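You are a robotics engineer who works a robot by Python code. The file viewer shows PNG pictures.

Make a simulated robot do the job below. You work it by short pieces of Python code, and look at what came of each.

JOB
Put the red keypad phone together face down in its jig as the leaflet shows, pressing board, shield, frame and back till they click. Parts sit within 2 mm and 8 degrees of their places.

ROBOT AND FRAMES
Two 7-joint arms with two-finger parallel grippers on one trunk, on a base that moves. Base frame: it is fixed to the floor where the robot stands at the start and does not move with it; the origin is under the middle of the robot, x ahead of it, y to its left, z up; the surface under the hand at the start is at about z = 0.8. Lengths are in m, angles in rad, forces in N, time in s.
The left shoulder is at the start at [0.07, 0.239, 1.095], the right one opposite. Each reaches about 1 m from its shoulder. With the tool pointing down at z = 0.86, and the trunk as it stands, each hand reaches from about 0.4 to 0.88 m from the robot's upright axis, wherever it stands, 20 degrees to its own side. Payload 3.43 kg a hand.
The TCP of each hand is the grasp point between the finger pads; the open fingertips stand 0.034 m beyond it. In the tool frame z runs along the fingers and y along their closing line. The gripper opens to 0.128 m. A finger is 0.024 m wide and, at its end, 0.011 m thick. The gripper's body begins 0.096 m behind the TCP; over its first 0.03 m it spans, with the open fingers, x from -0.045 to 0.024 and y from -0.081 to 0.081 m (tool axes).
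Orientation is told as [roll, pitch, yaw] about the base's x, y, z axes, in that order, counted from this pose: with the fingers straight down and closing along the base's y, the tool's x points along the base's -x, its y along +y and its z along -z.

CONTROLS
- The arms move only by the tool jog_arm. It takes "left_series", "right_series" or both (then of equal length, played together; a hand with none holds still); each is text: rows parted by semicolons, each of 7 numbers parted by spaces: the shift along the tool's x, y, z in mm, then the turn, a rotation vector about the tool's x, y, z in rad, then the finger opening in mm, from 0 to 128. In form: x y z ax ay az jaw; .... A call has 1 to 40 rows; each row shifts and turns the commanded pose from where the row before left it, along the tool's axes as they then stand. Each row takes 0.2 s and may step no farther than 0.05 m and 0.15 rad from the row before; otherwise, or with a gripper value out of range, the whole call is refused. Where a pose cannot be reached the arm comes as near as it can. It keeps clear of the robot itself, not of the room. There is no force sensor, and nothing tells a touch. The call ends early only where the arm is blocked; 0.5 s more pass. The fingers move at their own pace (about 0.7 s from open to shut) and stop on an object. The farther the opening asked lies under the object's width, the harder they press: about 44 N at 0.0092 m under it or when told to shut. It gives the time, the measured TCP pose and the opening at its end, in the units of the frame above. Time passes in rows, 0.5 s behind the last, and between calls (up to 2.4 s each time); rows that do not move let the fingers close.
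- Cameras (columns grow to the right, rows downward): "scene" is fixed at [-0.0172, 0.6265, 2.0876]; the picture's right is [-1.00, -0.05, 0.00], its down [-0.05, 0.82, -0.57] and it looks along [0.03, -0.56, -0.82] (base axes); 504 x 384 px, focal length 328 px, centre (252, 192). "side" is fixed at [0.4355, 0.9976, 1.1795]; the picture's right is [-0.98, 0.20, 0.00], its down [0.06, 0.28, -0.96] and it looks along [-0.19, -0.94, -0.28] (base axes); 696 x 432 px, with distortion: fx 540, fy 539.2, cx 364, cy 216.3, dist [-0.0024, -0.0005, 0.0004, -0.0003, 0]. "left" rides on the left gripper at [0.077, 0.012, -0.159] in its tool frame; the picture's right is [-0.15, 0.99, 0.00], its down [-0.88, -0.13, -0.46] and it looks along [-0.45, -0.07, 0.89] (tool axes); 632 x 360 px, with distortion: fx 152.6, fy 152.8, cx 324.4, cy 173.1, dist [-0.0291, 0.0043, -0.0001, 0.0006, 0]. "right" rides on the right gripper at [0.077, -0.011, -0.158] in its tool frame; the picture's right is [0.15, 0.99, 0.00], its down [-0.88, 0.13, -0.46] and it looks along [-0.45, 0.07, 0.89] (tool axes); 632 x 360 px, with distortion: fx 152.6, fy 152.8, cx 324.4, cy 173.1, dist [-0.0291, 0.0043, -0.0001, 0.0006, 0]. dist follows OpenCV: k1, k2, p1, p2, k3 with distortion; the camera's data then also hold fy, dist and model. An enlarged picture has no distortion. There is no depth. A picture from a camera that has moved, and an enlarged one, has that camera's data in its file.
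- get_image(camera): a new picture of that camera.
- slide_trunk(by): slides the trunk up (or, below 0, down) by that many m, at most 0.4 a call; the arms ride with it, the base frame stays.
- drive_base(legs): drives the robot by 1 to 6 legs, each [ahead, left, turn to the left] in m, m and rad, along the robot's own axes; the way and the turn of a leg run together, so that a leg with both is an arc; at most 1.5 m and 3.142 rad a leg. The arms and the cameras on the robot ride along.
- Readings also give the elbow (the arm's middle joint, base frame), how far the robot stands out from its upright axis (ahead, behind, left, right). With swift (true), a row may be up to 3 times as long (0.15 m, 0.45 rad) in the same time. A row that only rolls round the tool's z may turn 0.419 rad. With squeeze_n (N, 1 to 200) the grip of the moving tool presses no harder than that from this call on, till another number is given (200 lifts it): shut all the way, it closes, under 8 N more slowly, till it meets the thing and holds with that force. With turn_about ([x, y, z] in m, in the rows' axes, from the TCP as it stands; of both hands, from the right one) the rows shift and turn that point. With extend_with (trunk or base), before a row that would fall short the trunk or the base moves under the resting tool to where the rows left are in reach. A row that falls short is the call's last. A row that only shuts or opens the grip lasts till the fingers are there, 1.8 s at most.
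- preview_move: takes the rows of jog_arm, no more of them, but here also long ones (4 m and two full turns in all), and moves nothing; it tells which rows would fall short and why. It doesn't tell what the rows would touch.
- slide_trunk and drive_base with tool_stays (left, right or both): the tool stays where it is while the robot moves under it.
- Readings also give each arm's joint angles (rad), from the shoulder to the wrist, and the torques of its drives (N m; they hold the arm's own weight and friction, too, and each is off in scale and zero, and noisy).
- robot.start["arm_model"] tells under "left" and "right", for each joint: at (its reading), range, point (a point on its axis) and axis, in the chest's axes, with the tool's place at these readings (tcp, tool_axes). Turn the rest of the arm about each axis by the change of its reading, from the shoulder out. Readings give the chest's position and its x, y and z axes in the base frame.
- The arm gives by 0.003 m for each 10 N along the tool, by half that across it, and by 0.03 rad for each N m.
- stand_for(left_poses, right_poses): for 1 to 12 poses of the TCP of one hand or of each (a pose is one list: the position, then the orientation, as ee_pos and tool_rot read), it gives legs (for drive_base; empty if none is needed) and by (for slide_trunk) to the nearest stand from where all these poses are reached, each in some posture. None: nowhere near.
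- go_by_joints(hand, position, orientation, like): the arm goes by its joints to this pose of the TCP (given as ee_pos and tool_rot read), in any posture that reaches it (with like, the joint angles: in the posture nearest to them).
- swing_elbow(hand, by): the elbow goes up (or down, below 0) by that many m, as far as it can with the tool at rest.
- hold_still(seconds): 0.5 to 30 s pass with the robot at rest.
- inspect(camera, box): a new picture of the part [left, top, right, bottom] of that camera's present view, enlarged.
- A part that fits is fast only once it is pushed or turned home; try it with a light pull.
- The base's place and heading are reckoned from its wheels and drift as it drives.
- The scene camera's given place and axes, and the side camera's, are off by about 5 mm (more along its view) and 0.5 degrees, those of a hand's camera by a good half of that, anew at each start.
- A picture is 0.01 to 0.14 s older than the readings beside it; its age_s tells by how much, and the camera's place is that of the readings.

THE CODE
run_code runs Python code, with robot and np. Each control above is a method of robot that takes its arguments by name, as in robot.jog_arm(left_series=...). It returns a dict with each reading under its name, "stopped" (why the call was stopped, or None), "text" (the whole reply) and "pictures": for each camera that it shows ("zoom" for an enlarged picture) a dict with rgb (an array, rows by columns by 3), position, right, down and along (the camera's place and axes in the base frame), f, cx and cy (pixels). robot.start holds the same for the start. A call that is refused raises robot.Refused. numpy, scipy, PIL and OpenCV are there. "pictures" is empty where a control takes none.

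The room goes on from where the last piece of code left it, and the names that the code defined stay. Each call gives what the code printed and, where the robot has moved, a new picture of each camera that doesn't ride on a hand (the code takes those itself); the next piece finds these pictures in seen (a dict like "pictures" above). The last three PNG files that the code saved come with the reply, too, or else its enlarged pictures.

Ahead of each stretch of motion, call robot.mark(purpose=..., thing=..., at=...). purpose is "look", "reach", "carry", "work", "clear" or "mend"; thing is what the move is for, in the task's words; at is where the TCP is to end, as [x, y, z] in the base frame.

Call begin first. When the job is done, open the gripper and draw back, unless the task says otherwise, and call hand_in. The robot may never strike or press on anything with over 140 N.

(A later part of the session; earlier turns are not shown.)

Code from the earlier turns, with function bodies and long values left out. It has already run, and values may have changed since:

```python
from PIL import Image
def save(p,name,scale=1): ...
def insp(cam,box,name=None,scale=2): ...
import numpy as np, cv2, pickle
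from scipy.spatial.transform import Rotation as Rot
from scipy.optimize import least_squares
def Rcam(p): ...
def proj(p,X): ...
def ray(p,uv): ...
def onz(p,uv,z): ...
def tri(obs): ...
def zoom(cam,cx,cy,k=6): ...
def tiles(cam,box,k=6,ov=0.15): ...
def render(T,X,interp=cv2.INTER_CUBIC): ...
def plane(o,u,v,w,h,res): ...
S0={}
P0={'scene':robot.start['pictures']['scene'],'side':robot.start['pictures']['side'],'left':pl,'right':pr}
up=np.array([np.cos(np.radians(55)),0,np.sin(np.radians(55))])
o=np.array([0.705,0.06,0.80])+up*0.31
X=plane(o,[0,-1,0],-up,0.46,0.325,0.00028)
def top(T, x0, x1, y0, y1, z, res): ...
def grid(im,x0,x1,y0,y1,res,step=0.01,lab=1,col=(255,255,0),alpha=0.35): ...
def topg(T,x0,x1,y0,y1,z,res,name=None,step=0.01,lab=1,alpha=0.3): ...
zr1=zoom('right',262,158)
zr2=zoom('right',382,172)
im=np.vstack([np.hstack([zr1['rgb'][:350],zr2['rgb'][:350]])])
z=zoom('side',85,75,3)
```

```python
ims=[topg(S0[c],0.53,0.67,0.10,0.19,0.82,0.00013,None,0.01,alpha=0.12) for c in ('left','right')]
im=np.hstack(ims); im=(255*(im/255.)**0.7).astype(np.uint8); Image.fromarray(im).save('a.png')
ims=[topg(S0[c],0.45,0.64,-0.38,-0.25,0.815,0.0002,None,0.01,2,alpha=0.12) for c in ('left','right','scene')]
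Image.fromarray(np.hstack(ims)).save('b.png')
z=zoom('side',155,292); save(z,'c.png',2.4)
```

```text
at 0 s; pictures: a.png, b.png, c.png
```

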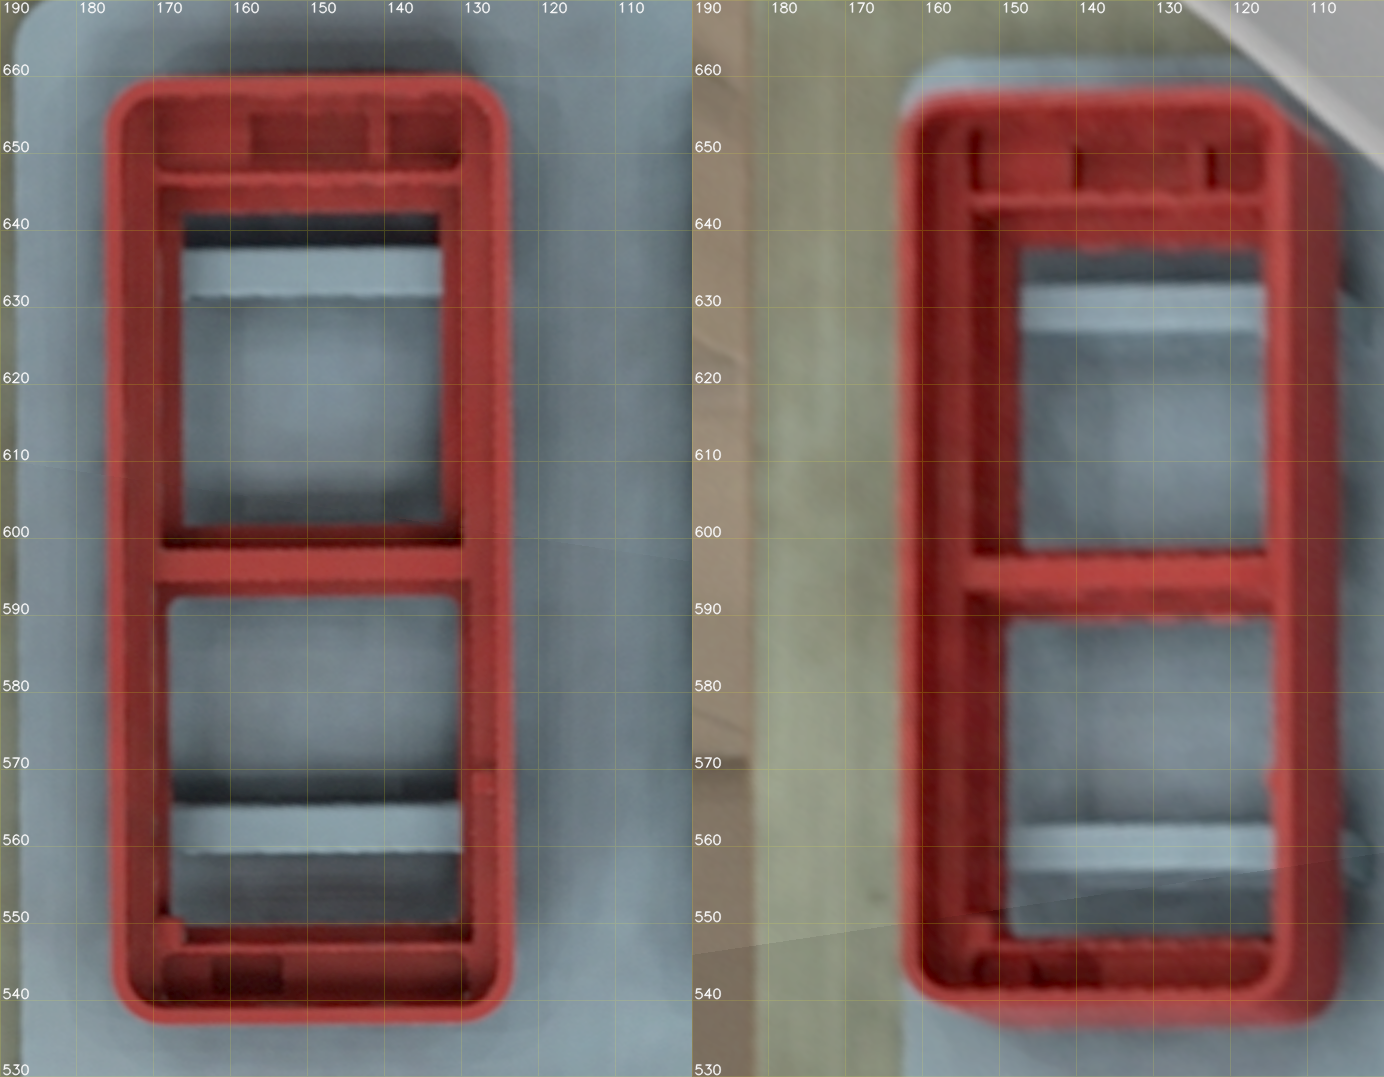

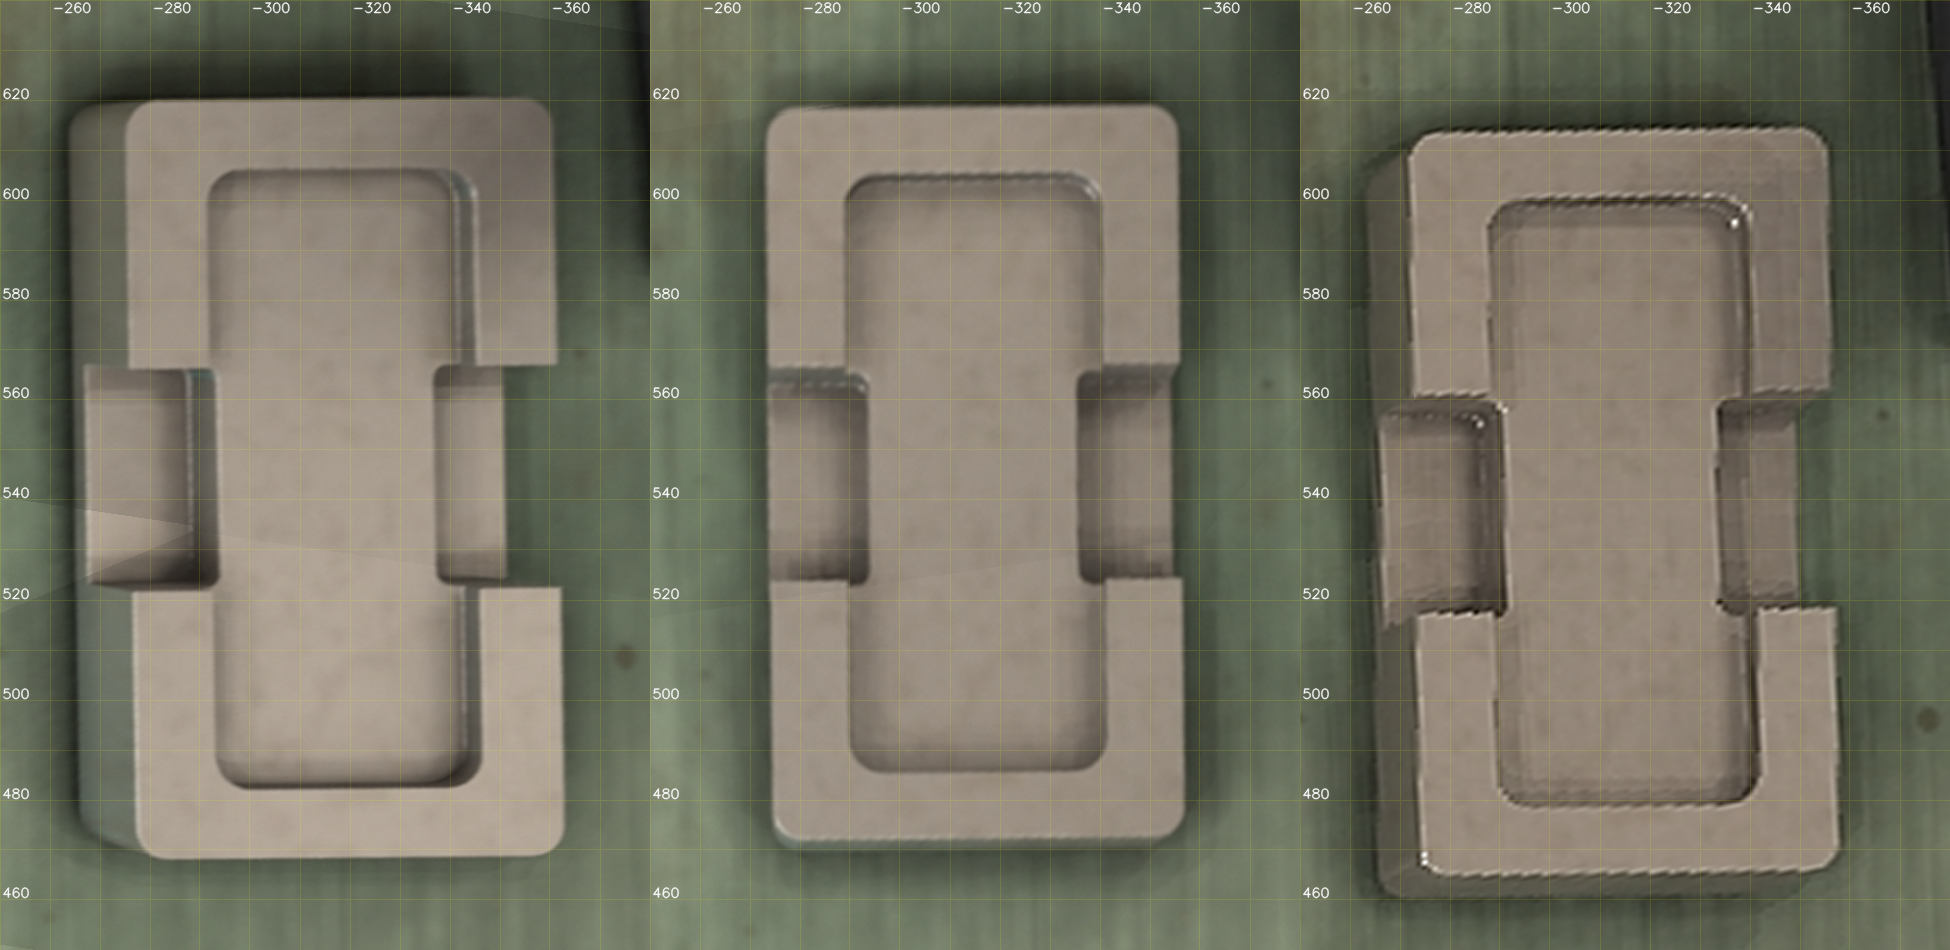

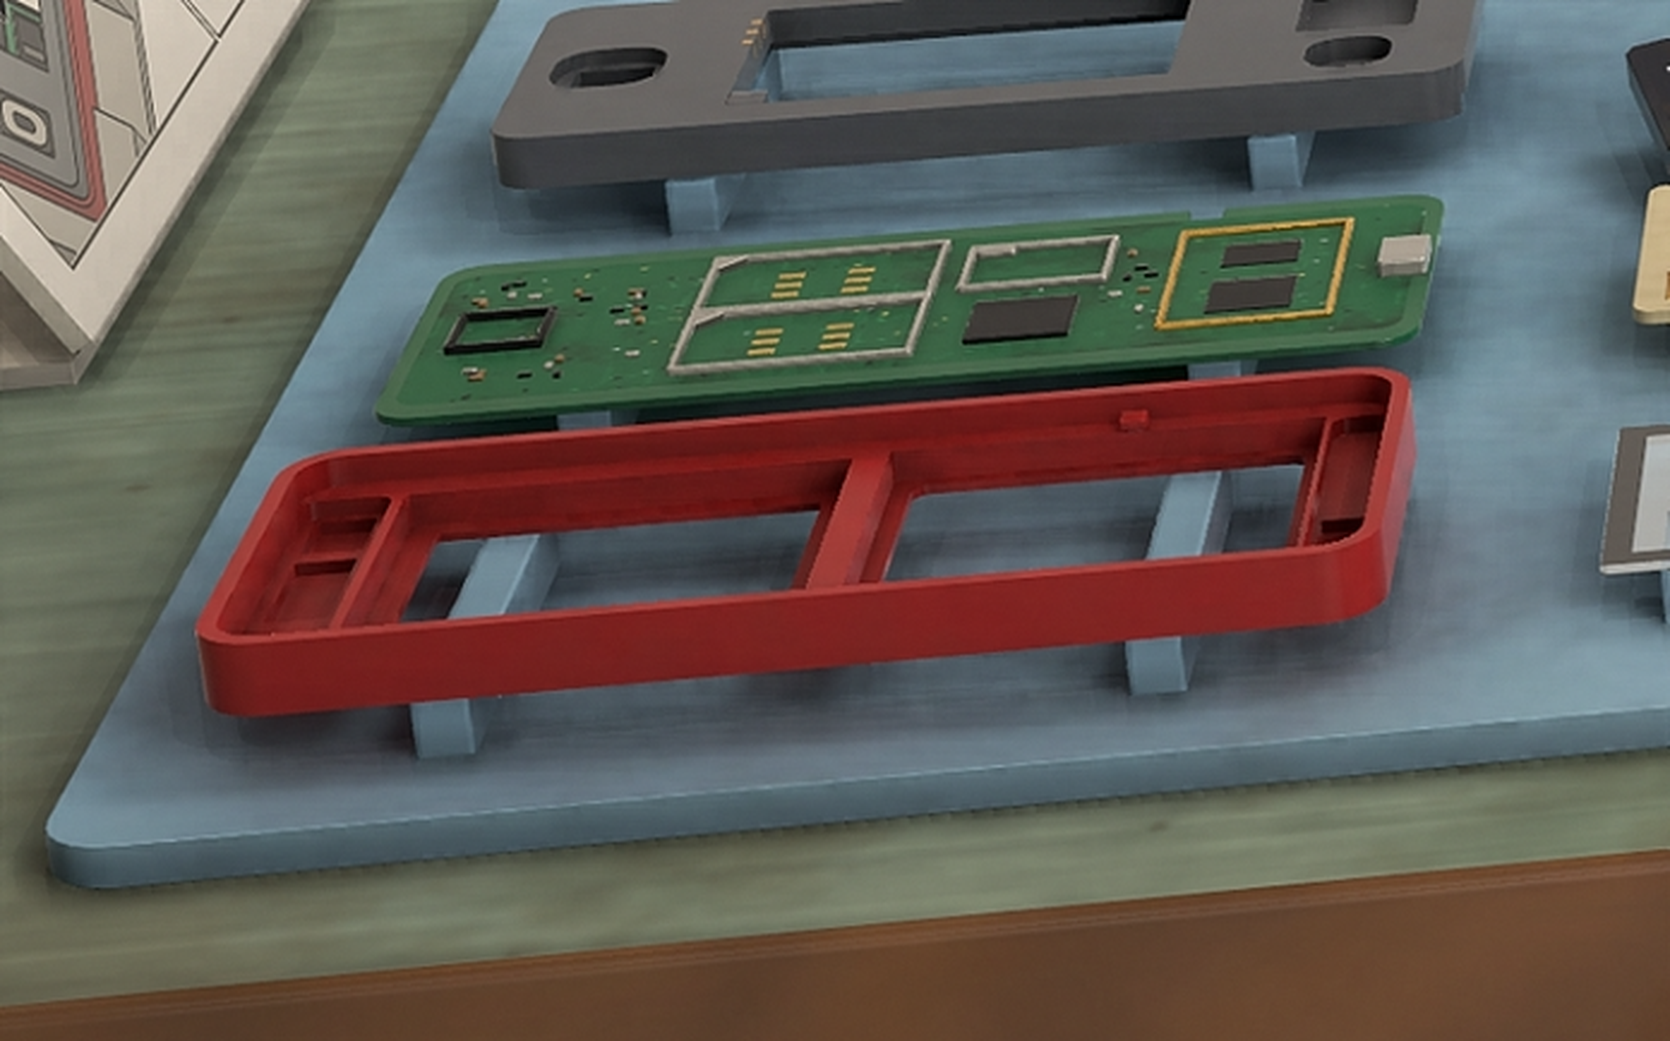

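```python
class Shot:
    def __init__(s,cam,T,rd=None,name=''):
        s.cam=cam; s.T=T; s.name=name; s.rd=rd
        s.R0=Rcam(T[0]); s.t0=np.array(T[0]['position'],float); s.R=s.R0.copy(); s.t=s.t0.copy()
    def setc(s,c):  # c: dt (cam frame), rotvec (cam frame)
        s.t=s.t0+s.R0.T@c[:3]; s.R=Rot.from_rotvec(c[3:6]).as_matrix().T@s.R0
    def n(s,X):
        c=(np.asarray(X,float)-s.t)@s.R.T; return c[...,:2]/c[...,2:3]
    def ray(s,n):
        n=np.asarray(n,float); d=np.concatenate([n,np.ones(n.shape[:-1]+(1,))],-1)@s.R
        return d/np.linalg.norm(d,axis=-1,keepdims=True)
    def onz(s,n,z):
        d=s.ray(n); return s.t+d*((z-s.t[2])/d[...,2])[...,None]
    def rn(s,N):
        out=np.zeros(N.shape[:2]+(3,),np.uint8); best=np.zeros(N.shape[:2],np.float32); N=N.astype(np.float32)
        for p in s.T:
            H,W=p['rgb'].shape[:2]; u=N[...,0]*p['f']+p['cx']; v=N[...,1]*p['f']+p['cy']
            m=np.minimum(np.minimum(u,W-u),np.minimum(v,H-v)); m=np.where(m>0,np.minimum(m,400)+p['f']*(m>3)//150*1000,0)
            k=m>best
            if not k.any(): continue
            im=cv2.remap(p['rgb'],(u-0.5).astype(np.float32),(v-0.5).astype(np.float32),cv2.INTER_CUBIC,borderMode=cv2.BORDER_REPLICATE)
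            out[k]=im[k]; best[k]=m[k]
        return out
    def render(s,X): return s.rn(s.n(X))
def top(S,x0,x1,y0,y1,z,res): return S.render(plane([x1,y1,z],[0,-1,0],[-1,0,0],y1-y0,x1-x0,res))
SH={c:Shot(c,S0[c],robot.start,c+'0') for c in S0}
def patch(S,X,u,v,h,res):
    X=np.asarray(X,float);u=np.asarray(u,float);v=np.asarray(v,float)
    n=int(round(h/res)); a=np.arange(-n,n+1)*res
    return S.render(X+a[None,:,None]*u+a[:,None,None]*v)
def prep(im,sig):
    g=im.astype(np.float32)
    g=cv2.GaussianBlur(g,(0,0),sig); return g-cv2.GaussianBlur(g,(0,0),sig*6)
def match(A,B,X,h=0.006,srch=0.012,res=0.0002,u=(0,-1,0),v=(-1,0,0),sig=2.0,XB=None):
    XB=X if XB is None else XB
    m=12
    a=patch(A,X,u,v,h+m*res,res); b=patch(B,XB,u,v,h+srch+m*res,res)
    if (a.sum(2)==0).mean()>0.02: return None,0
    a=prep(a,sig)[m:-m,m:-m]; b=prep(b,sig)[m:-m,m:-m]
    r=cv2.matchTemplate(b,a,cv2.TM_CCOEFF_NORMED); j,i=np.unravel_index(r.argmax(),r.shape)
    if not(0<i<r.shape[1]-1 and 0<j<r.shape[0]-1): return None,0
    di=0.5*(r[j,i-1]-r[j,i+1])/(r[j,i-1]-2*r[j,i]+r[j,i+1]); dj=0.5*(r[j-1,i]-r[j+1,i])/(r[j-1,i]-2*r[j,i]+r[j+1,i])
    c=(r.shape[0]-1)/2
    return np.asarray(XB)+(i+di-c)*res*np.asarray(u)+(j+dj-c)*res*np.asarray(v), float(r[j,i])
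# features as seen in the left view rectified at z=.815 : (x,y,z guess,half size)
F={'bchip':(587,83,814,8),'bsh':(561,74,814,14),'bsim':(612,75,814,14),'bcam':(647,74,814,10),
'key':(491,78,816,22),'disp':(522,-106,808,10),'osim':(492,-117,814,12),'wsim':(435,-10,806,10),'sd':(508,-18,806,8),
'grill':(467,-176,819,8),'bhole':(559,-171,819,8),'shield':(492,-59,815,14),'spk':(435,-86,817,8),'ring':(436,-182,816,6),'vib':(436,-134,816,5),
'torch':(434,102,816,4),'mic':(434,55,816,4),'ear':(434,148,816,6),'fpock':(554,-2,820,17),'fcam':(648,-2,820,9),
'rail1':(616,-78,813,16),'rail3':(636,-161,813,27),'jigA':(606,-291,818,10),'jigB':(483,-296,818,10),'spot1':(694,-124,800,6),'spot2':(688,-221,800,6),'spot3':(509,-375,800,6),'matc':(672,-203,805,7),'lens':(491,149,814,22)}
PT={}; OB={}
for k,(x,y,z,h) in F.items():
    n=SH['left'].n(np.array([x,y,815])/1000); X=SH['left'].onz(n,z/1000); PT[k]=X; OB[k]={'left':n}
    s=k
    for c in ('right','scene','side'):
        Y,q=match(SH['left'],SH[c],X,h/1000,0.015 if c!='side' else 0.05,0.00025,sig=2.5)
        if Y is not None:
            s+=f'  {c} {np.round((Y-X)[:2]*1000,1)} {q:.2f}'
            if q>0.6: OB[k][c]=SH[c].n(Y)
    print(s)
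```

```text
bchip  right [  0.3 -10.4] 0.96  scene [-7.1 -2.2] 0.95  side [5.9 2.9] 0.63
bsh  right [  1.4 -10. ] 0.88  scene [-6.2 -2.4] 0.91  side [6.4 1.6] 0.81
bsim  right [-0.1 -9.9] 0.68  scene [-7.2 -2.2] 0.94  side [6.1 0.5] 0.79
bcam  right [10. 12.] 0.16  scene [-8.1 -2. ] 0.72  side [5.5 1.9] 0.60
key  right [  3.2 -10.2] 0.87  scene [-5.5 -2.3] 0.94  side [6.4 3.4] 0.87
disp  right [ 2.2 -3.1] 0.96  scene [-5.   0.5] 0.97  side [7.1 2.5] 0.98
osim  right [ 3.  -3.7] 0.83  scene [-4.9  0.5] 0.94  side [7.  4.8] 0.81
wsim  right [ 5.5 -6.2] 0.97  scene [-3.4 -1.5] 0.93  side [28.4 35.1] 0.57
sd  right [ 2.8 -6.6] 0.92  scene [-5.1 -1.1] 0.94  side [ -4.7 -35.3] 0.66
grill  right [ 1.5 -5.2] 0.96  scene [-7.3  1.1] 0.91  side [ 5.6 16.4] 0.84
bhole  right [-0.9 -3.9] 0.81  scene [-7.3  1.2] 0.83  side [6.4 9.3] 0.52
shield  right [ 2.4 -5.7] 0.78  scene [-5.5 -0.4] 0.86  side [6.5 4.2] 0.80
spk  right [ 4.5 -5.3] 0.93  scene [-4.5 -0.1] 0.94  side [7.1 5.4] 0.93
ring  right [ 4.9 -0.6] 0.91  scene [-3.3  1.5] 0.94  side [8. 4.] 0.84
vib  right [ 4.1 -3.6] 0.75  scene [-4.7  0.6] 0.74  side [7.  5.9] 0.69
torch  right [  4.8 -11. ] 0.90  scene [-5.  -2.9] 0.89  side [6.5 2.5] 0.91
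mic  right [ 4.9 -9.2] 0.87  scene [-4.6 -2.4] 0.85  side [6.9 2.5] 0.87
ear
fpock  right [ 0.8 -8.2] 0.80  scene [-6.4 -1.1] 0.87  side [6.1 3.6] 0.86
fcam  right [-11.9 -13.7] 0.47  scene [-8.2 -0.4] 0.92  side [5.2 4.1] 0.79
rail1  right [-1.6 -6.3] 0.82  scene [-7.5 -0.4] 0.92  side [-26.3   4.4] 0.78
rail3  right [-2.2 -2.7] 0.90  scene [-7.5  1. ] 0.91  side [5.5 7.2] 0.76
jigA  right [-2.4 -0.1] 0.91  scene [-7.5  3. ] 0.90  side [-34.6 -24. ] 0.64
jigB  right [2.2 0.7] 0.92  scene [-5.3  3. ] 0.90  side [ 7.2 11.5] 0.89
spot1  right [-1.9 -2.9] 0.97  scene [-6.4  1.2] 0.96  side [8.2 1.7] 0.96
spot2  right [-3.3  0.5] 0.97  scene [-7.4  2.7] 0.92  side [6.7 1.9] 0.90
spot3  right [3.  7.3] 0.97  scene [-3.2  5.5] 0.96  side [24.6 24.4] 0.70
matc  right [-3.1 -0.2] 0.98  scene [-7.5  2.4] 0.98  side [6.3 2.1] 0.94
lens  right [  3.5 -12.8] 0.86  scene [-5.7 -3.2] 0.55  side [6.2 2.5] 0.88
at 0 s; pictures: none, as the robot has not moved
```

```python
for k in ('wsim','sd','rail1','jigA','spot3','grill'): OB[k].pop('side',None)
PRI={'scene':(0.005,0.009),'side':(0.005,0.009),'left':(0.003,0.005),'right':(0.003,0.005)}
SIG={'scene':0.00015,'side':0.00015,'left':0.0003,'right':0.0003}
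COR={c:np.zeros(6) for c in PRI}
def ba0():
    keys=[k for k in OB if len(OB[k])>=2]; cams=list(PRI)
    def unpack(v):
        for i,c in enumerate(cams): SH[c].setc(v[6*i:6*i+6])
        return v[24:].reshape(-1,3)
    def f(v):
        P=unpack(v); r=[]
        for i,c in enumerate(cams):
            idx=[j for j,k in enumerate(keys) if c in OB[k]]
            r.append(((SH[c].n(P[idx])-np.array([OB[keys[j]][c] for j in idx]))/SIG[c]).ravel())
        r=np.concatenate(r); r=np.sign(r)*np.sqrt(4*np.log1p(r*r/4))
        pr=[v[6*i:6*i+6]/np.repeat(PRI[c],3) for i,c in enumerate(cams)]
        return np.concatenate([r]+pr)
    v0=np.concatenate([COR[c] for c in cams]+[PT[k] for k in keys])
    s=least_squares(f,v0,x_scale=0.001); P=unpack(s.x)
    for i,c in enumerate(cams): COR[c]=s.x[6*i:6*i+6]
    for j,k in enumerate(keys): PT[k]=P[j]
    print('cost',s.cost,len(s.fun)); 
    return keys
ba0()
NRM={}
for a in np.arange(0.02,0.25,0.045):
    for y in np.arange(0.0,-0.37,-0.06):
        k=f'L{a:.2f}_{y:.2f}'; PT[k]=np.array([0.703,y,0.80])+up*a; NRM[k]=-up; F[k]=(0,0,0,12); OB[k]={}
def rematch(srch,qmin=0.75):
    for k in list(OB):
        ref='left' if k not in NRM else 'scene'
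        if k=='ear': continue
        v=NRM.get(k,(-1,0,0)); X=PT[k]; OB[k]={ref:SH[ref].n(X)}
        for c in PRI:
            if c==ref: continue
            Y,q=match(SH[ref],SH[c],X,F[k][3]/1000,srch*(3 if c=='side' else 1),0.00025,v=v,sig=2.5)
            if Y is not None and q>qmin: OB[k][c]=SH[c].n(Y)
rematch(0.008); ba0(); rematch(0.002); keys=ba0()
for c in COR: print(c,COR[c]*1000)
for k in keys:
    print(k,np.round(PT[k]*1000,1),{c:np.round((SH[c].n(PT[k])-OB[k][c])*np.linalg.norm(PT[k]-SH[c].t)*1000,1).tolist() for c in OB[k]})
```

```text
cost 55.31590603325745 228
cost 110.00298799540887 344
cost 70.36737559162212 342
scene [-2.0154 -1.3475 -3.9415 -3.95   -3.3471  2.5105]
side [-0.3792  1.9395  5.0411 -0.3615  1.696  -1.2422]
left [-0.5942 -0.8618  6.7898 -1.0019  4.6942  0.954 ]
right [ 2.3896  0.7115 -6.5666 -5.1026  3.8672 -2.3535]
bchip [590.1  84.4 811.7] {'left': [0.0, -0.0], 'scene': [-0.2, -0.1], 'right': [-0.0, -0.1]}
bsh [564.7  75.2 811.6] {'left': [0.0, 0.2], 'scene': [0.1, 0.1], 'side': [0.1, -0.1], 'right': [0.0, -0.3]}
bsim [614.9  76.3 811.8] {'left': [0.0, -0.0], 'scene': [0.0, -0.1], 'side': [-0.0, 0.0]}
bcam [649.5  75.2 811.2] {'left': [-0.0, -0.0], 'scene': [-0.0, 0.0]}
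key [495.4  79.4 812.9] {'left': [0.0, 0.1], 'scene': [0.1, 0.0], 'side': [0.1, -0.2], 'right': [0.0, -0.2]}
disp [ 524.8 -106.   805.7] {'left': [0.1, -0.1], 'scene': [-0.0, -0.0], 'side': [0.0, -0.0], 'right': [-0.1, 0.1]}
osim [ 496.1 -114.2  810.7] {'left': [0.0, -0.0], 'scene': [0.0, -0.0], 'side': [-0.1, -0.0], 'right': [-0.0, -0.0]}
wsim [436.7 -10.6 804. ] {'left': [-0.0, 0.1], 'scene': [0.2, -0.0], 'right': [0.2, -0.1]}
sd [510.2 -18.7 803.5] {'left': [-0.0, 0.1], 'scene': [0.1, 0.0], 'right': [0.1, -0.1]}
grill [ 471.7 -171.9  811.5] {'left': [0.1, -0.0], 'scene': [-0.0, -0.1], 'side': [-0.0, -0.1], 'right': [-0.0, -0.1]}
bhole [ 562.6 -165.4  813.6] {'left': [0.0, -0.2], 'scene': [-0.1, 0.2], 'right': [-0.2, 0.2]}
shield [495.8 -56.4 811.5] {'left': [-0.0, -0.1], 'scene': [0.0, -0.1], 'side': [-0.1, 0.2], 'right': [-0.0, 0.2]}
spk [440.5 -82.5 813.2] {'left': [-0.1, 0.0], 'scene': [0.1, -0.1], 'side': [0.0, 0.1], 'right': [0.1, 0.0]}
ring [ 441.7 -176.5  813.3] {'left': [0.0, -0.1], 'scene': [0.0, -0.1], 'side': [0.0, -0.0], 'right': [-0.0, 0.1]}
vib [ 441.  -130.3  811.9] {'left': [0.0, -0.1], 'right': [-0.1, 0.1]}
torch [438.7 102.9 812.9] {'left': [-0.1, -0.1], 'scene': [-0.1, 0.0], 'side': [-0.0, 0.1], 'right': [-0.0, 0.2]}
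mic [439.   56.5 813.1] {'left': [-0.0, -0.0], 'scene': [-0.1, 0.1], 'side': [0.1, 0.0], 'right': [-0.0, 0.1]}
fpock [558.    1.5 816.8] {'left': [0.0, -0.0], 'scene': [-0.0, 0.1], 'side': [-0.0, -0.0], 'right': [-0.1, 0.0]}
fcam [649.8   1.6 816.5] {'left': [0.0, -0.1], 'scene': [0.0, -0.3], 'side': [-0.2, 0.0]}
rail1 [619.  -76.8 809.3] {'left': [-0.2, -0.0], 'scene': [-0.0, 0.2], 'side': [-0.3, 0.1], 'right': [0.1, -0.1]}
rail3 [ 639.1 -158.7  809.2] {'left': [0.0, 0.0], 'scene': [0.0, 0.3], 'side': [-0.1, -0.4], 'right': [-0.1, -0.2]}
jigA [ 609.4 -284.6  812.3] {'left': [0.0, 0.0], 'scene': [0.0, -0.0], 'right': [0.0, -0.0]}
jigB [ 488.4 -289.2  812.8] {'left': [-0.0, 0.2], 'scene': [-0.0, -0.1], 'side': [0.2, -0.0], 'right': [0.1, -0.1]}
spot1 [ 701.2 -128.9  797.6] {'left': [0.0, 0.1], 'scene': [1.8, 0.0], 'side': [2.3, -0.0]}
spot2 [ 693.6 -227.7  798.1] {'left': [-0.0, 0.2], 'scene': [0.1, 0.1], 'side': [0.1, -0.0], 'right': [0.0, -0.1]}
spot3 [ 511.  -383.7  798.3] {'left': [-0.0, 0.1], 'scene': [-0.1, 0.1], 'right': [0.0, -0.1]}
matc [ 676.  -205.5  802.8] {'left': [-0.1, -0.0], 'scene': [0.0, 0.0], 'side': [-0.1, 0.0], 'right': [0.0, -0.0]}
lens [494.7 149.6 811. ] {'left': [0.0, 0.1], 'side': [0.0, -0.1], 'right': [0.0, -0.2]}
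L0.02_0.00 [712.5   2.3 820.9] {'scene': [-0.3, -0.0], 'side': [0.1, 0.2], 'left': [-0.2, 0.0], 'right': [0.2, 0.1]}
L0.02_-0.06 [712.7 -57.7 819.8] {'scene': [-0.1, 0.2], 'side': [-0.2, -0.0], 'left': [-0.1, -0.2], 'right': [-0.0, 0.0]}
L0.02_-0.12 [ 713.3 -118.4  819.2] {'scene': [-0.1, -0.1], 'left': [0.0, -0.3], 'right': [-0.1, 0.1]}
L0.02_-0.18 [ 713.3 -178.6  818.8] {'scene': [-0.0, -0.1], 'side': [-0.0, -0.1], 'left': [1.0, -0.4], 'right': [-0.1, 0.1]}
L0.02_-0.24 [ 714.  -239.2  818.1] {'scene': [-0.1, -0.2], 'left': [0.1, -0.2], 'right': [-0.1, 0.1]}
L0.02_-0.30 [ 713.8 -299.5  817.9] {'scene': [0.2, -0.3], 'side': [-0.1, 0.0], 'right': [0.1, 0.0]}
L0.02_-0.36 [ 714.7 -360.   816.5] {'scene': [-0.0, -0.1], 'left': [0.0, -0.1], 'right': [-0.0, 0.0]}
L0.07_0.00 [736.5   3.  859.4] {'scene': [0.1, -0.1], 'side': [0.1, 0.0], 'left': [0.0, 0.1]}
L0.07_-0.06 [737.  -56.4 859.5] {'scene': [-0.2, -0.0], 'side': [0.1, 0.0]}
L0.07_-0.12 [ 736.9 -116.4  858.9] {'scene': [0.0, 0.0], 'left': [-0.0, 0.0]}
L0.07_-0.18 [ 736.6 -175.7  859.6] {'scene': [-0.0, 0.1], 'side': [0.2, 0.0], 'left': [0.0, 0.1]}
L0.07_-0.24 [ 737.2 -236.1  858. ] {'scene': [0.1, 0.2], 'left': [-0.0, 0.1]}
L0.07_-0.30 [ 737.  -295.8  858.3] {'scene': [0.2, 0.1], 'side': [0.1, -0.0], 'left': [0.0, 0.1]}
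L0.07_-0.36 [ 738.4 -357.1  856.7] {'scene': [0.0, 0.0], 'left': [-0.0, 0.0]}
L0.11_0.00 [759.1   6.1 901.4] {'scene': [-0.1, -0.0], 'side': [0.1, 0.0], 'left': [0.0, 0.0]}
L0.11_-0.12 [ 760.  -114.4  898.7] {'scene': [0.4, 0.1], 'side': [-0.1, -0.1]}
L0.11_-0.18 [ 760.5 -173.6  899.2] {'scene': [-0.1, 0.1], 'side': [0.1, 0.1], 'left': [-0.0, 0.0]}
L0.11_-0.24 [ 760.6 -232.9  899.5] {'scene': [-0.3, 0.1], 'side': [0.0, 0.1], 'left': [-0.1, -0.0]}
L0.11_-0.30 [ 761.1 -293.6  898.3] {'scene': [-0.1, -0.0], 'left': [0.0, -0.0]}
L0.15_0.00 [783.    7.  938.9] {'scene': [0.2, 0.0], 'side': [-0.1, -0.0]}
L0.15_-0.18 [ 783.9 -171.7  938.7] {'scene': [-0.0, -0.0], 'side': [-0.0, -0.0], 'left': [0.0, -0.0]}
L0.15_-0.24 [ 784.2 -232.6  936.5] {'scene': [0.1, 0.1], 'left': [0.0, 0.0]}
at 0 s; pictures: none, as the robot has not moved
```

```python
D=np.diag([-1.,1,-1])
def Rt(rpy): return Rot.from_euler('xyz',rpy).as_matrix()@D
def rpy_of(R): return Rot.from_matrix(R@D).as_euler('xyz')
def pose(rd,h): return np.array(rd[h+'_ee_pos'],float),Rt(rd[h+'_tool_rot'])
for h in ('left','right'):
    p,R=pose(robot.start,h); S=SH[h]
    print(h,R.T@(S.t0-p),'\n',S.R0@R)
def toolview(S,h,o,u,v,w,hh,res,rd=None):
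    p,R=pose(rd or S.rd,h); X=plane(o,u,v,w,hh,res)@R.T+p
    return S.render(X)
ims=[]
for h,cs in (('right',((262,158),(382,172))),('left',((262,178),(385,160)))):
    S=Shot(h,[zoom(h,*c) for c in cs],robot.start); SH[h+'F']=S
    for sg in (-1,1):
        im=toolview(S,h,[0.02,sg*0.064,0.0],[-1,0,0],[0,0,1],0.04,0.045,0.0001)
        for x in (80,200,320): cv2.line(im,(x,0),(x,450),(255,255,0),1)
        cv2.line(im,(0,340),(400,340),(255,255,0),1); ims.append(im)
Image.fromarray(np.hstack(ims)).save('a.png')
def rows_to(p0,R0,wps):
    out=[]
    for p,R,j in wps:
        d=R0.T@(np.asarray(p)-p0)*1000; a=Rot.from_matrix(R0.T@R).as_rotvec()
        out.append(' '.join(f'{x:.3f}' for x in d)+' '+' '.join(f'{x:.5f}' for x in a)+f' {j:.1f}'); p0=np.asarray(p); R0=R
    return ';'.join(out)
p,R=pose(robot.start,'right')
for w in ([.545,-.31,.85,0],[.545,-.31,.85,1.57],[.545,-.31,.85,-1.57],[.6,-.05,.85,0],[.6,.15,.85,0],[.44,.15,.85,0],[.44,.15,.85,1.57],[.44,.15,.85,-1.57],[.44,-.01,.84,-1.57],[.49,.03,.85,3.1],[.49,.03,.85,-3.1]):
    r=robot.preview_move(right_series=rows_to(p,R,[(w[:3],Rt([0,0,w[3]]),100)]))
    print(w,r['text'][:400])
```

```text
left [ 0.0773  0.0141 -0.1594] 
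 [[-0.148   0.989   0.0029]
 [-0.8807 -0.1304 -0.4554]
 [-0.45   -0.07    0.8903]]
right [ 0.0764 -0.0104 -0.1584] 
 [[ 0.1455  0.9894 -0.0009]
 [-0.8813  0.1292 -0.4546]
 [-0.4496  0.0669  0.8907]]
[0.545, -0.31, 0.85, 0] every row is in reach
[0.545, -0.31, 0.85, 1.57] right hand would fall short: row 1 (row 1: joint 7 at its end (1 is at the shoulder); short by 0.103 m and 0.576 rad; another posture of the arm reaches the last pose; with extend_with the robot looks for a place from which the rows are in reach)
[0.545, -0.31, 0.85, -1.57] every row is in reach
[0.6, -0.05, 0.85, 0] every row is in reach
[0.6, 0.15, 0.85, 0] every row is in reach
[0.44, 0.15, 0.85, 0] every row is in reach
[0.44, 0.15, 0.85, 1.57] every row is in reach
[0.44, 0.15, 0.85, -1.57] every row is in reach
[0.44, -0.01, 0.84, -1.57] every row is in reach
[0.49, 0.03, 0.85, 3.1] right hand would fall short: row 1 (row 1: joint 6, 7 at its end (1 is at the shoulder); short by 0.199 m and 1.588 rad; another posture of the arm reaches the last pose; with extend_with the robot looks for a place from which the rows are in reach)
[0.49, 0.03, 0.85, -3.1] every row is in reach
at 0 s; pictures: scene, side, a.png
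```

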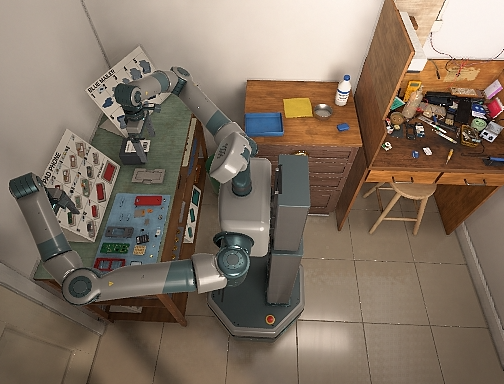

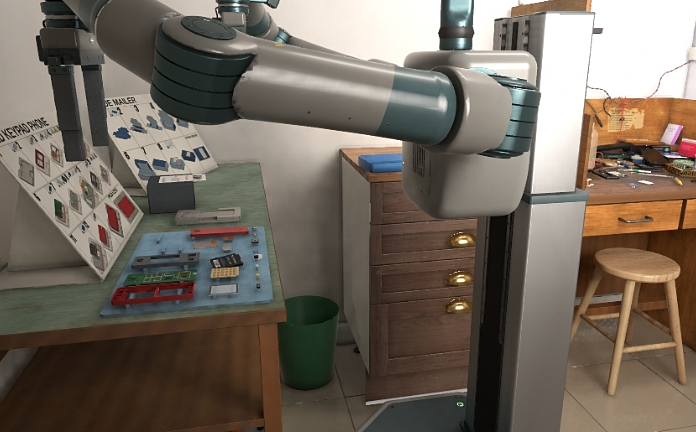

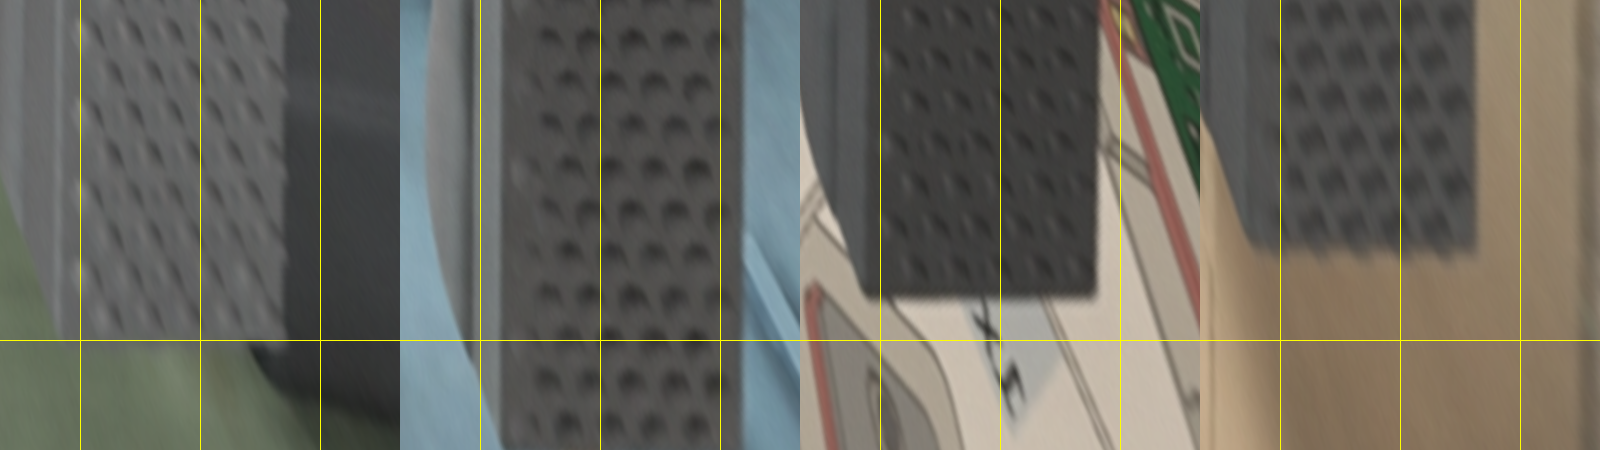

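```python
ims=[]
for h in ('right','left'):
    S=SH[h+'F']; S.setc(COR[h])
    for sg in (-1,1):
        im=toolview(S,h,[0.02,sg*0.064,0.0],[-1,0,0],[0,0,1],0.04,0.045,0.0001)
        for x in (80,200,320): cv2.line(im,(x,0),(x,450),(255,255,0),1)
        cv2.line(im,(0,340),(400,340),(255,255,0),1); ims.append(im)
Image.fromarray(np.hstack(ims)).save('a.png')
def crop(S,n0,h=0.05,px=600):
    a=(np.arange(px)+0.5-px/2)*2*h/px
    N=np.stack(np.meshgrid(n0[0]+a,n0[1]+a),-1); return S.rn(N)
S=SH['rightF']; p,R=pose(robot.start,'right')
n1=S.n(p+R@[0,-.064,.034]); n2=S.n(p+R@[0,.064,.034]); print(n1,n2)
im=np.hstack([crop(S,n1,0.08,800),crop(S,n2,0.08,800)]); Image.fromarray(im).save('b.png')
```

```text
[-0.3237 -0.1391] [ 0.272  -0.0561]
at 0 s; pictures: a.png, b.png
```

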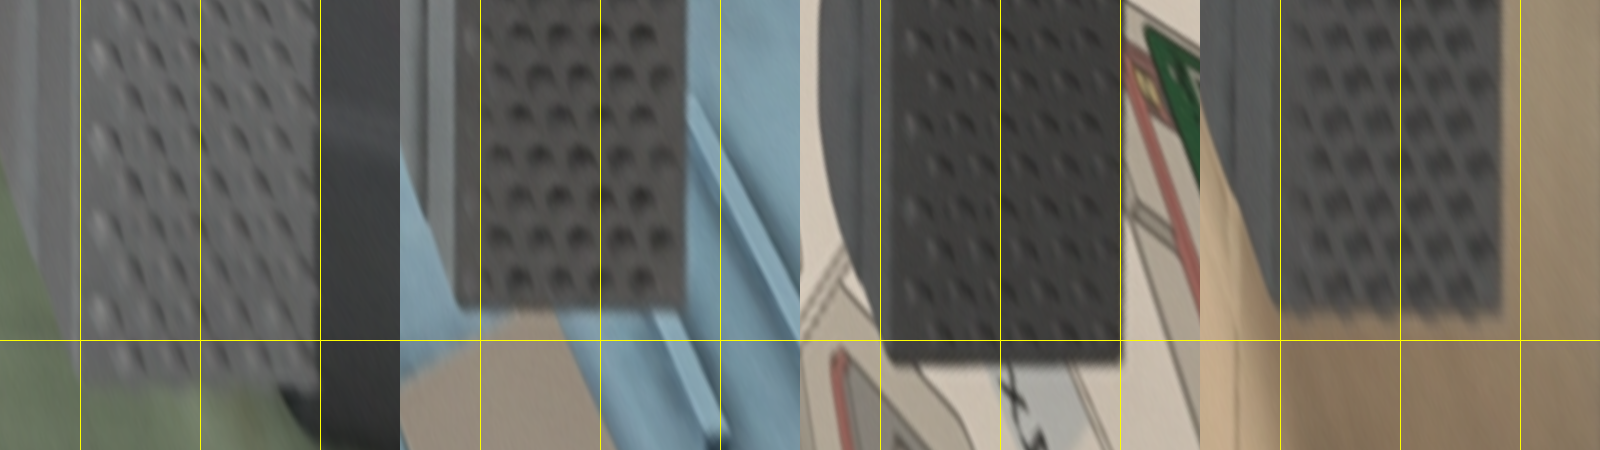

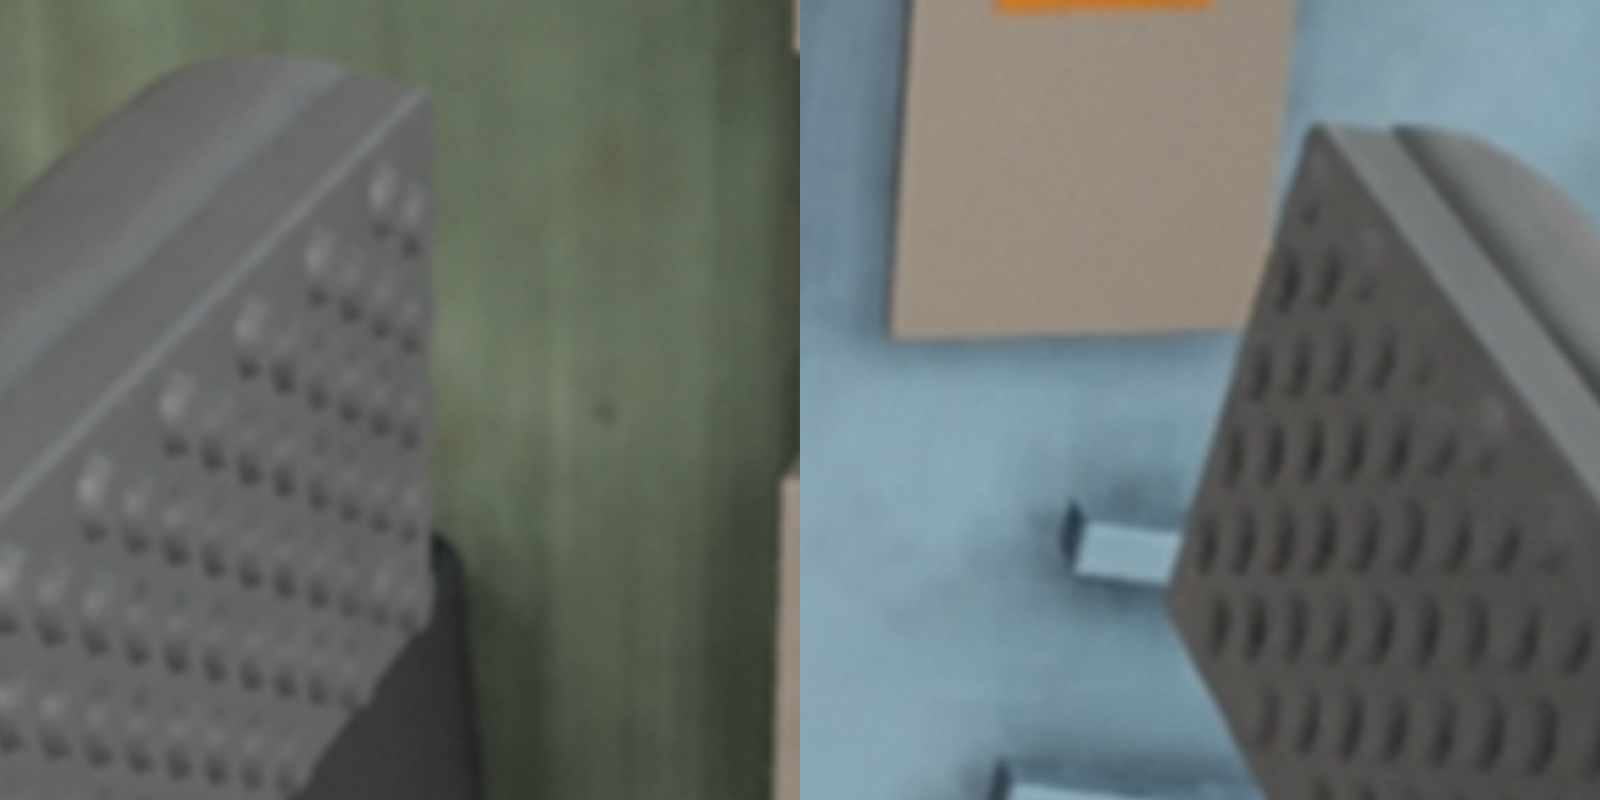

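```python
from scipy.ndimage import gaussian_filter1d
CMD={h:[pose(robot.start,h)[0],Rt([0,0,0]),128.0] for h in ('left','right')}
LOG=[]
def plan(h,pts,rpy=None,jaw=None,v=0.22,rnd=0.02,rw=(0,1),jw=(0,1),nmin=2,Rgoal=None,slow=0.0):
    """smooth path through pts (base frame); turn within share rw, jaw within share jw of the way"""
    p0,R0,j0=CMD[h]; P=np.array([p0]+[np.asarray(q,float) for q in pts])
    seg=np.linalg.norm(np.diff(P,axis=0),axis=1); L=max(seg.sum(),1e-6); s=np.r_[0,np.cumsum(seg)]
    M=600; ss=np.linspace(0,L,M); Q=np.stack([np.interp(ss,s,P[:,i]) for i in range(3)],1)
    if len(pts)>1 and rnd>0:
        sg=min(rnd/L*M,M/5); pad=M-1
        E=np.vstack([2*Q[0]-Q[pad:0:-1],Q,2*Q[-1]-Q[-2:-pad-2:-1]]); Q=gaussian_filter1d(E,sg,axis=0)[pad:pad+M]
    R1=Rgoal if Rgoal is not None else (R0 if rpy is None else Rt(rpy)); j1=j0 if jaw is None else jaw
    e0=rpy_of(R0); e1=rpy_of(R1)
    if rpy is not None and abs(rpy[2])>3.0: e1[2]=rpy[2]
    if abs(e0[2])>3.0 and e0[2]>0: e0[2]-=2*np.pi
    for n in range(nmin,41):
        u=np.arange(1,n+1)/n; w=0.5-0.5*np.cos(np.pi*u); w=0.75*w+0.25*u
        if slow: w=(1-slow)*w+slow*(1-(1-u)**3)
        ps=np.stack([np.interp(w,np.linspace(0,1,M),Q[:,i]) for i in range(3)],1)
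        a=np.clip((w-rw[0])/(rw[1]-rw[0]),0,1); b=np.clip((w-jw[0])/(jw[1]-jw[0]),0,1)
        Rs=[Rt(e0+(e1-e0)*x) for x in a]
        st=np.linalg.norm(np.diff(np.vstack([p0,ps]),axis=0),axis=1).max()
        an=max(np.linalg.norm(Rot.from_matrix(A.T@B).as_rotvec()) for A,B in zip([R0]+Rs[:-1],Rs))
        if st<=min(v*0.2,0.049) and an<=0.148: break
    else: raise ValueError('too long')
    return [(ps[i],Rs[i],j0+(j1-j0)*b[i]) for i in range(n)]
def run(right=None,left=None,preview=False,**kw):
    W={'right':right,'left':left}; W={h:list(w) for h,w in W.items() if w}
    n=max(len(w) for w in W.values())
    for h in W: W[h]+= [W[h][-1]]*(n-len(W[h]))
    args={h+'_series':rows_to(CMD[h][0],CMD[h][1],W[h]) for h in W}
    if preview: return robot.preview_move(**args)['text']
    r=robot.jog_arm(**args,**kw)
    global RD; RD=r
    for h in W: CMD[h]=[np.array(W[h][-1][0]),W[h][-1][1],W[h][-1][2]]
    p,R=pose(r,'right'); c=CMD['right']
    LOG.append((c[0].copy(),c[1].copy(),c[2],r))
    print(f"t={r['t']} n={n} cmd {np.round(c[0]*1000,2)} read-cmd {np.round((p-c[0])*1000,2)} rot {np.round(Rot.from_matrix(R@c[1].T).as_rotvec()*1000,1)} open {r['right_opening']*1000:.1f} stopped {r['stopped']}")
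    return r
wl=plan('left',[[0.66,0.42,1.06]],rpy=[0,0,0])
wr=plan('right',[[0.52,-0.15,0.99]],rpy=[0,0,0],jaw=100)
print(len(wl),len(wr),run(right=wr,left=wl,preview=True))
```

```text
10 6 every row is in reach
at 0 s; pictures: scene, side
```

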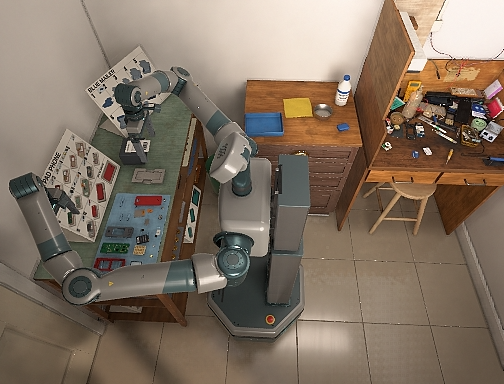

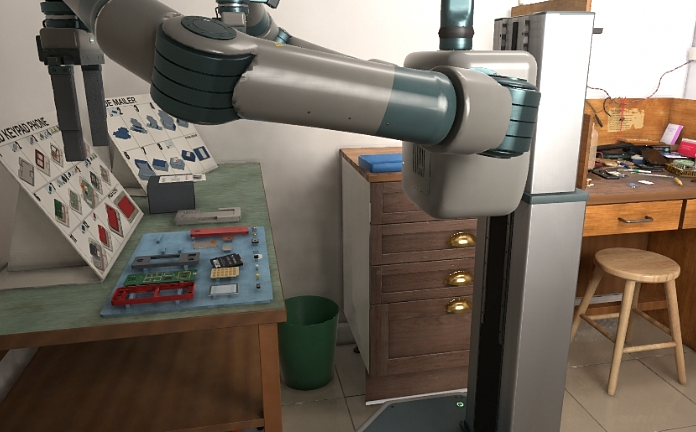

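```python
ps=P0['scene']
print(onz(ps,[103,337],0.0),onz(ps,[88,380],0.0),onz(ps,[36,278],0.8),onz(ps,[178,292],0.8))
wallx=onz(ps,[88,380],0.0)[0]
if wallx>0.8:
    robot.mark(purpose='reach',thing='front housing',at=[0.602,0.150,0.846])
    wr=plan('right',[[0.52,-0.14,0.98]],rpy=[0,0,0],jaw=105,nmin=10)
    r=run(right=wr,left=wl)
    print(r['text'])
```

```text
[0.8852 0.2849 0.    ] [0.8992 0.5076 0.    ] [0.8782 0.2125 0.8   ] [0.2959 0.2374 0.8   ]
t=3.6 n=10 cmd [ 520. -140.  980.] read-cmd [-1.7  0.9  3.6] rot [-2. -0.  1.] open 105.2 stopped None
t: 3.6
left_ee_pos: [0.6597, 0.4224, 1.0612]
left_tool_rot: [0.001, 0.001, 0.0]
left_opening: 0.1281
left_joint angles: [1.913, 0.86, -1.583, 1.33, 1.731, -1.862, 0.492]
left_joint torques: [21.7, -6.4, 9.49, 1.05, 0.36, -0.48, -0.12]
left_elbow: [0.3589, 0.5411, 1.1995]
right_ee_pos: [0.5183, -0.1391, 0.9836]
right_tool_rot: [-0.002, 0.0, 0.001]
right_opening: 0.1052
right_joint angles: [1.826, 0.627, -1.545, 2.011, -1.311, 1.641, -1.745]
right_joint torques: [24.98, -0.13, 9.41, -2.11, 0.08, 0.05, -0.05]
right_elbow: [0.423, -0.4658, 1.1902]
left joints allow a turn about the tool's z of: [3.491, -2.443]
right joints allow a turn about the tool's z of: [5.236, -1.222]
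trunk travel left (down, up): [-0.575, 0.365]
robot x, y, heading: [-0.0008, 0.0022, 0.004]
stands out: [0.713, 0.299, 0.614, 0.531]
chest position: [0.0056, 0.0009, 1.0953]
chest axes: [[1.0, 0.0, -0.0042], [0.0, 1.0, -0.0007], [0.0042, 0.0007, 1.0]]
at 4 s; pictures: scene, side
```

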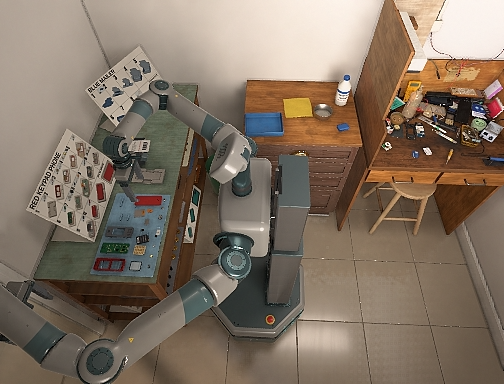

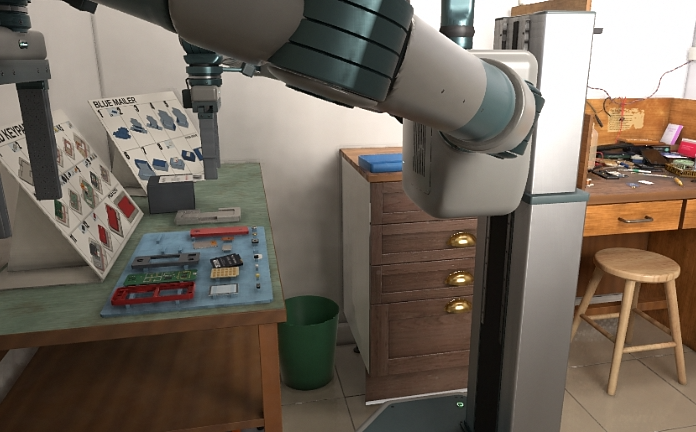

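```python
SHOTS={}
def shoot(name,cam='right',box=None,k=6,region=None):
    if region is not None:
        p=robot.get_image(camera=cam)['pictures'][cam]; uv=proj(p,np.array(region,float))
        box=[uv[:,0].min()-4,uv[:,1].min()-4,uv[:,0].max()+4,uv[:,1].max()+4]
    if box is None: box=[170,40,480,210]
    S=Shot(cam,tiles(cam,box,k),RD,name); S.cmd=[CMD['right'][0].copy(),CMD['right'][1].copy(),CMD['right'][2]]
    S.setc(COR[cam]); SHOTS[name]=S; return S
def full(S,name,x0=-1.0,x1=1.0,y0=-0.85,y1=0.25,f=850):
    a=np.arange(x0,x1,1/f); b=np.arange(y0,y1,1/f)
    im=S.rn(np.stack(np.meshgrid(a,b),-1))[::-1,::-1]; Image.fromarray(im).save(name)
S=shoot('v1',box=[200,60,500,215])
p,R=pose(RD,'right'); print(R.T@(S.t0-p),'\n',S.R0@R)
print(S.cmd[1].T@(S.t0-S.cmd[0]),'\n',S.R0@S.cmd[1])
full(S,'a.png',-0.85,1.2,-0.75,0.3)
sc1=shoot('scene1','scene',[35,125,185,290]); sd1=shoot('side1','side',[90,140,290,325])
X=plane(o,[0,-1,0],-up,0.46,0.325,0.00028); Image.fromarray(sc1.render(X)).save('b.png')
```

```text
[ 0.0765 -0.012  -0.156 ] 
 [[ 0.1457  0.9893 -0.002 ]
 [-0.8816  0.1289 -0.454 ]
 [-0.4489  0.0679  0.891 ]]
[ 0.0782 -0.0109 -0.1596] 
 [[ 0.1467  0.9892 -0.    ]
 [-0.8815  0.1307 -0.4537]
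 [-0.4488  0.0666  0.8911]]
at 4 s; pictures: a.png, b.png
```

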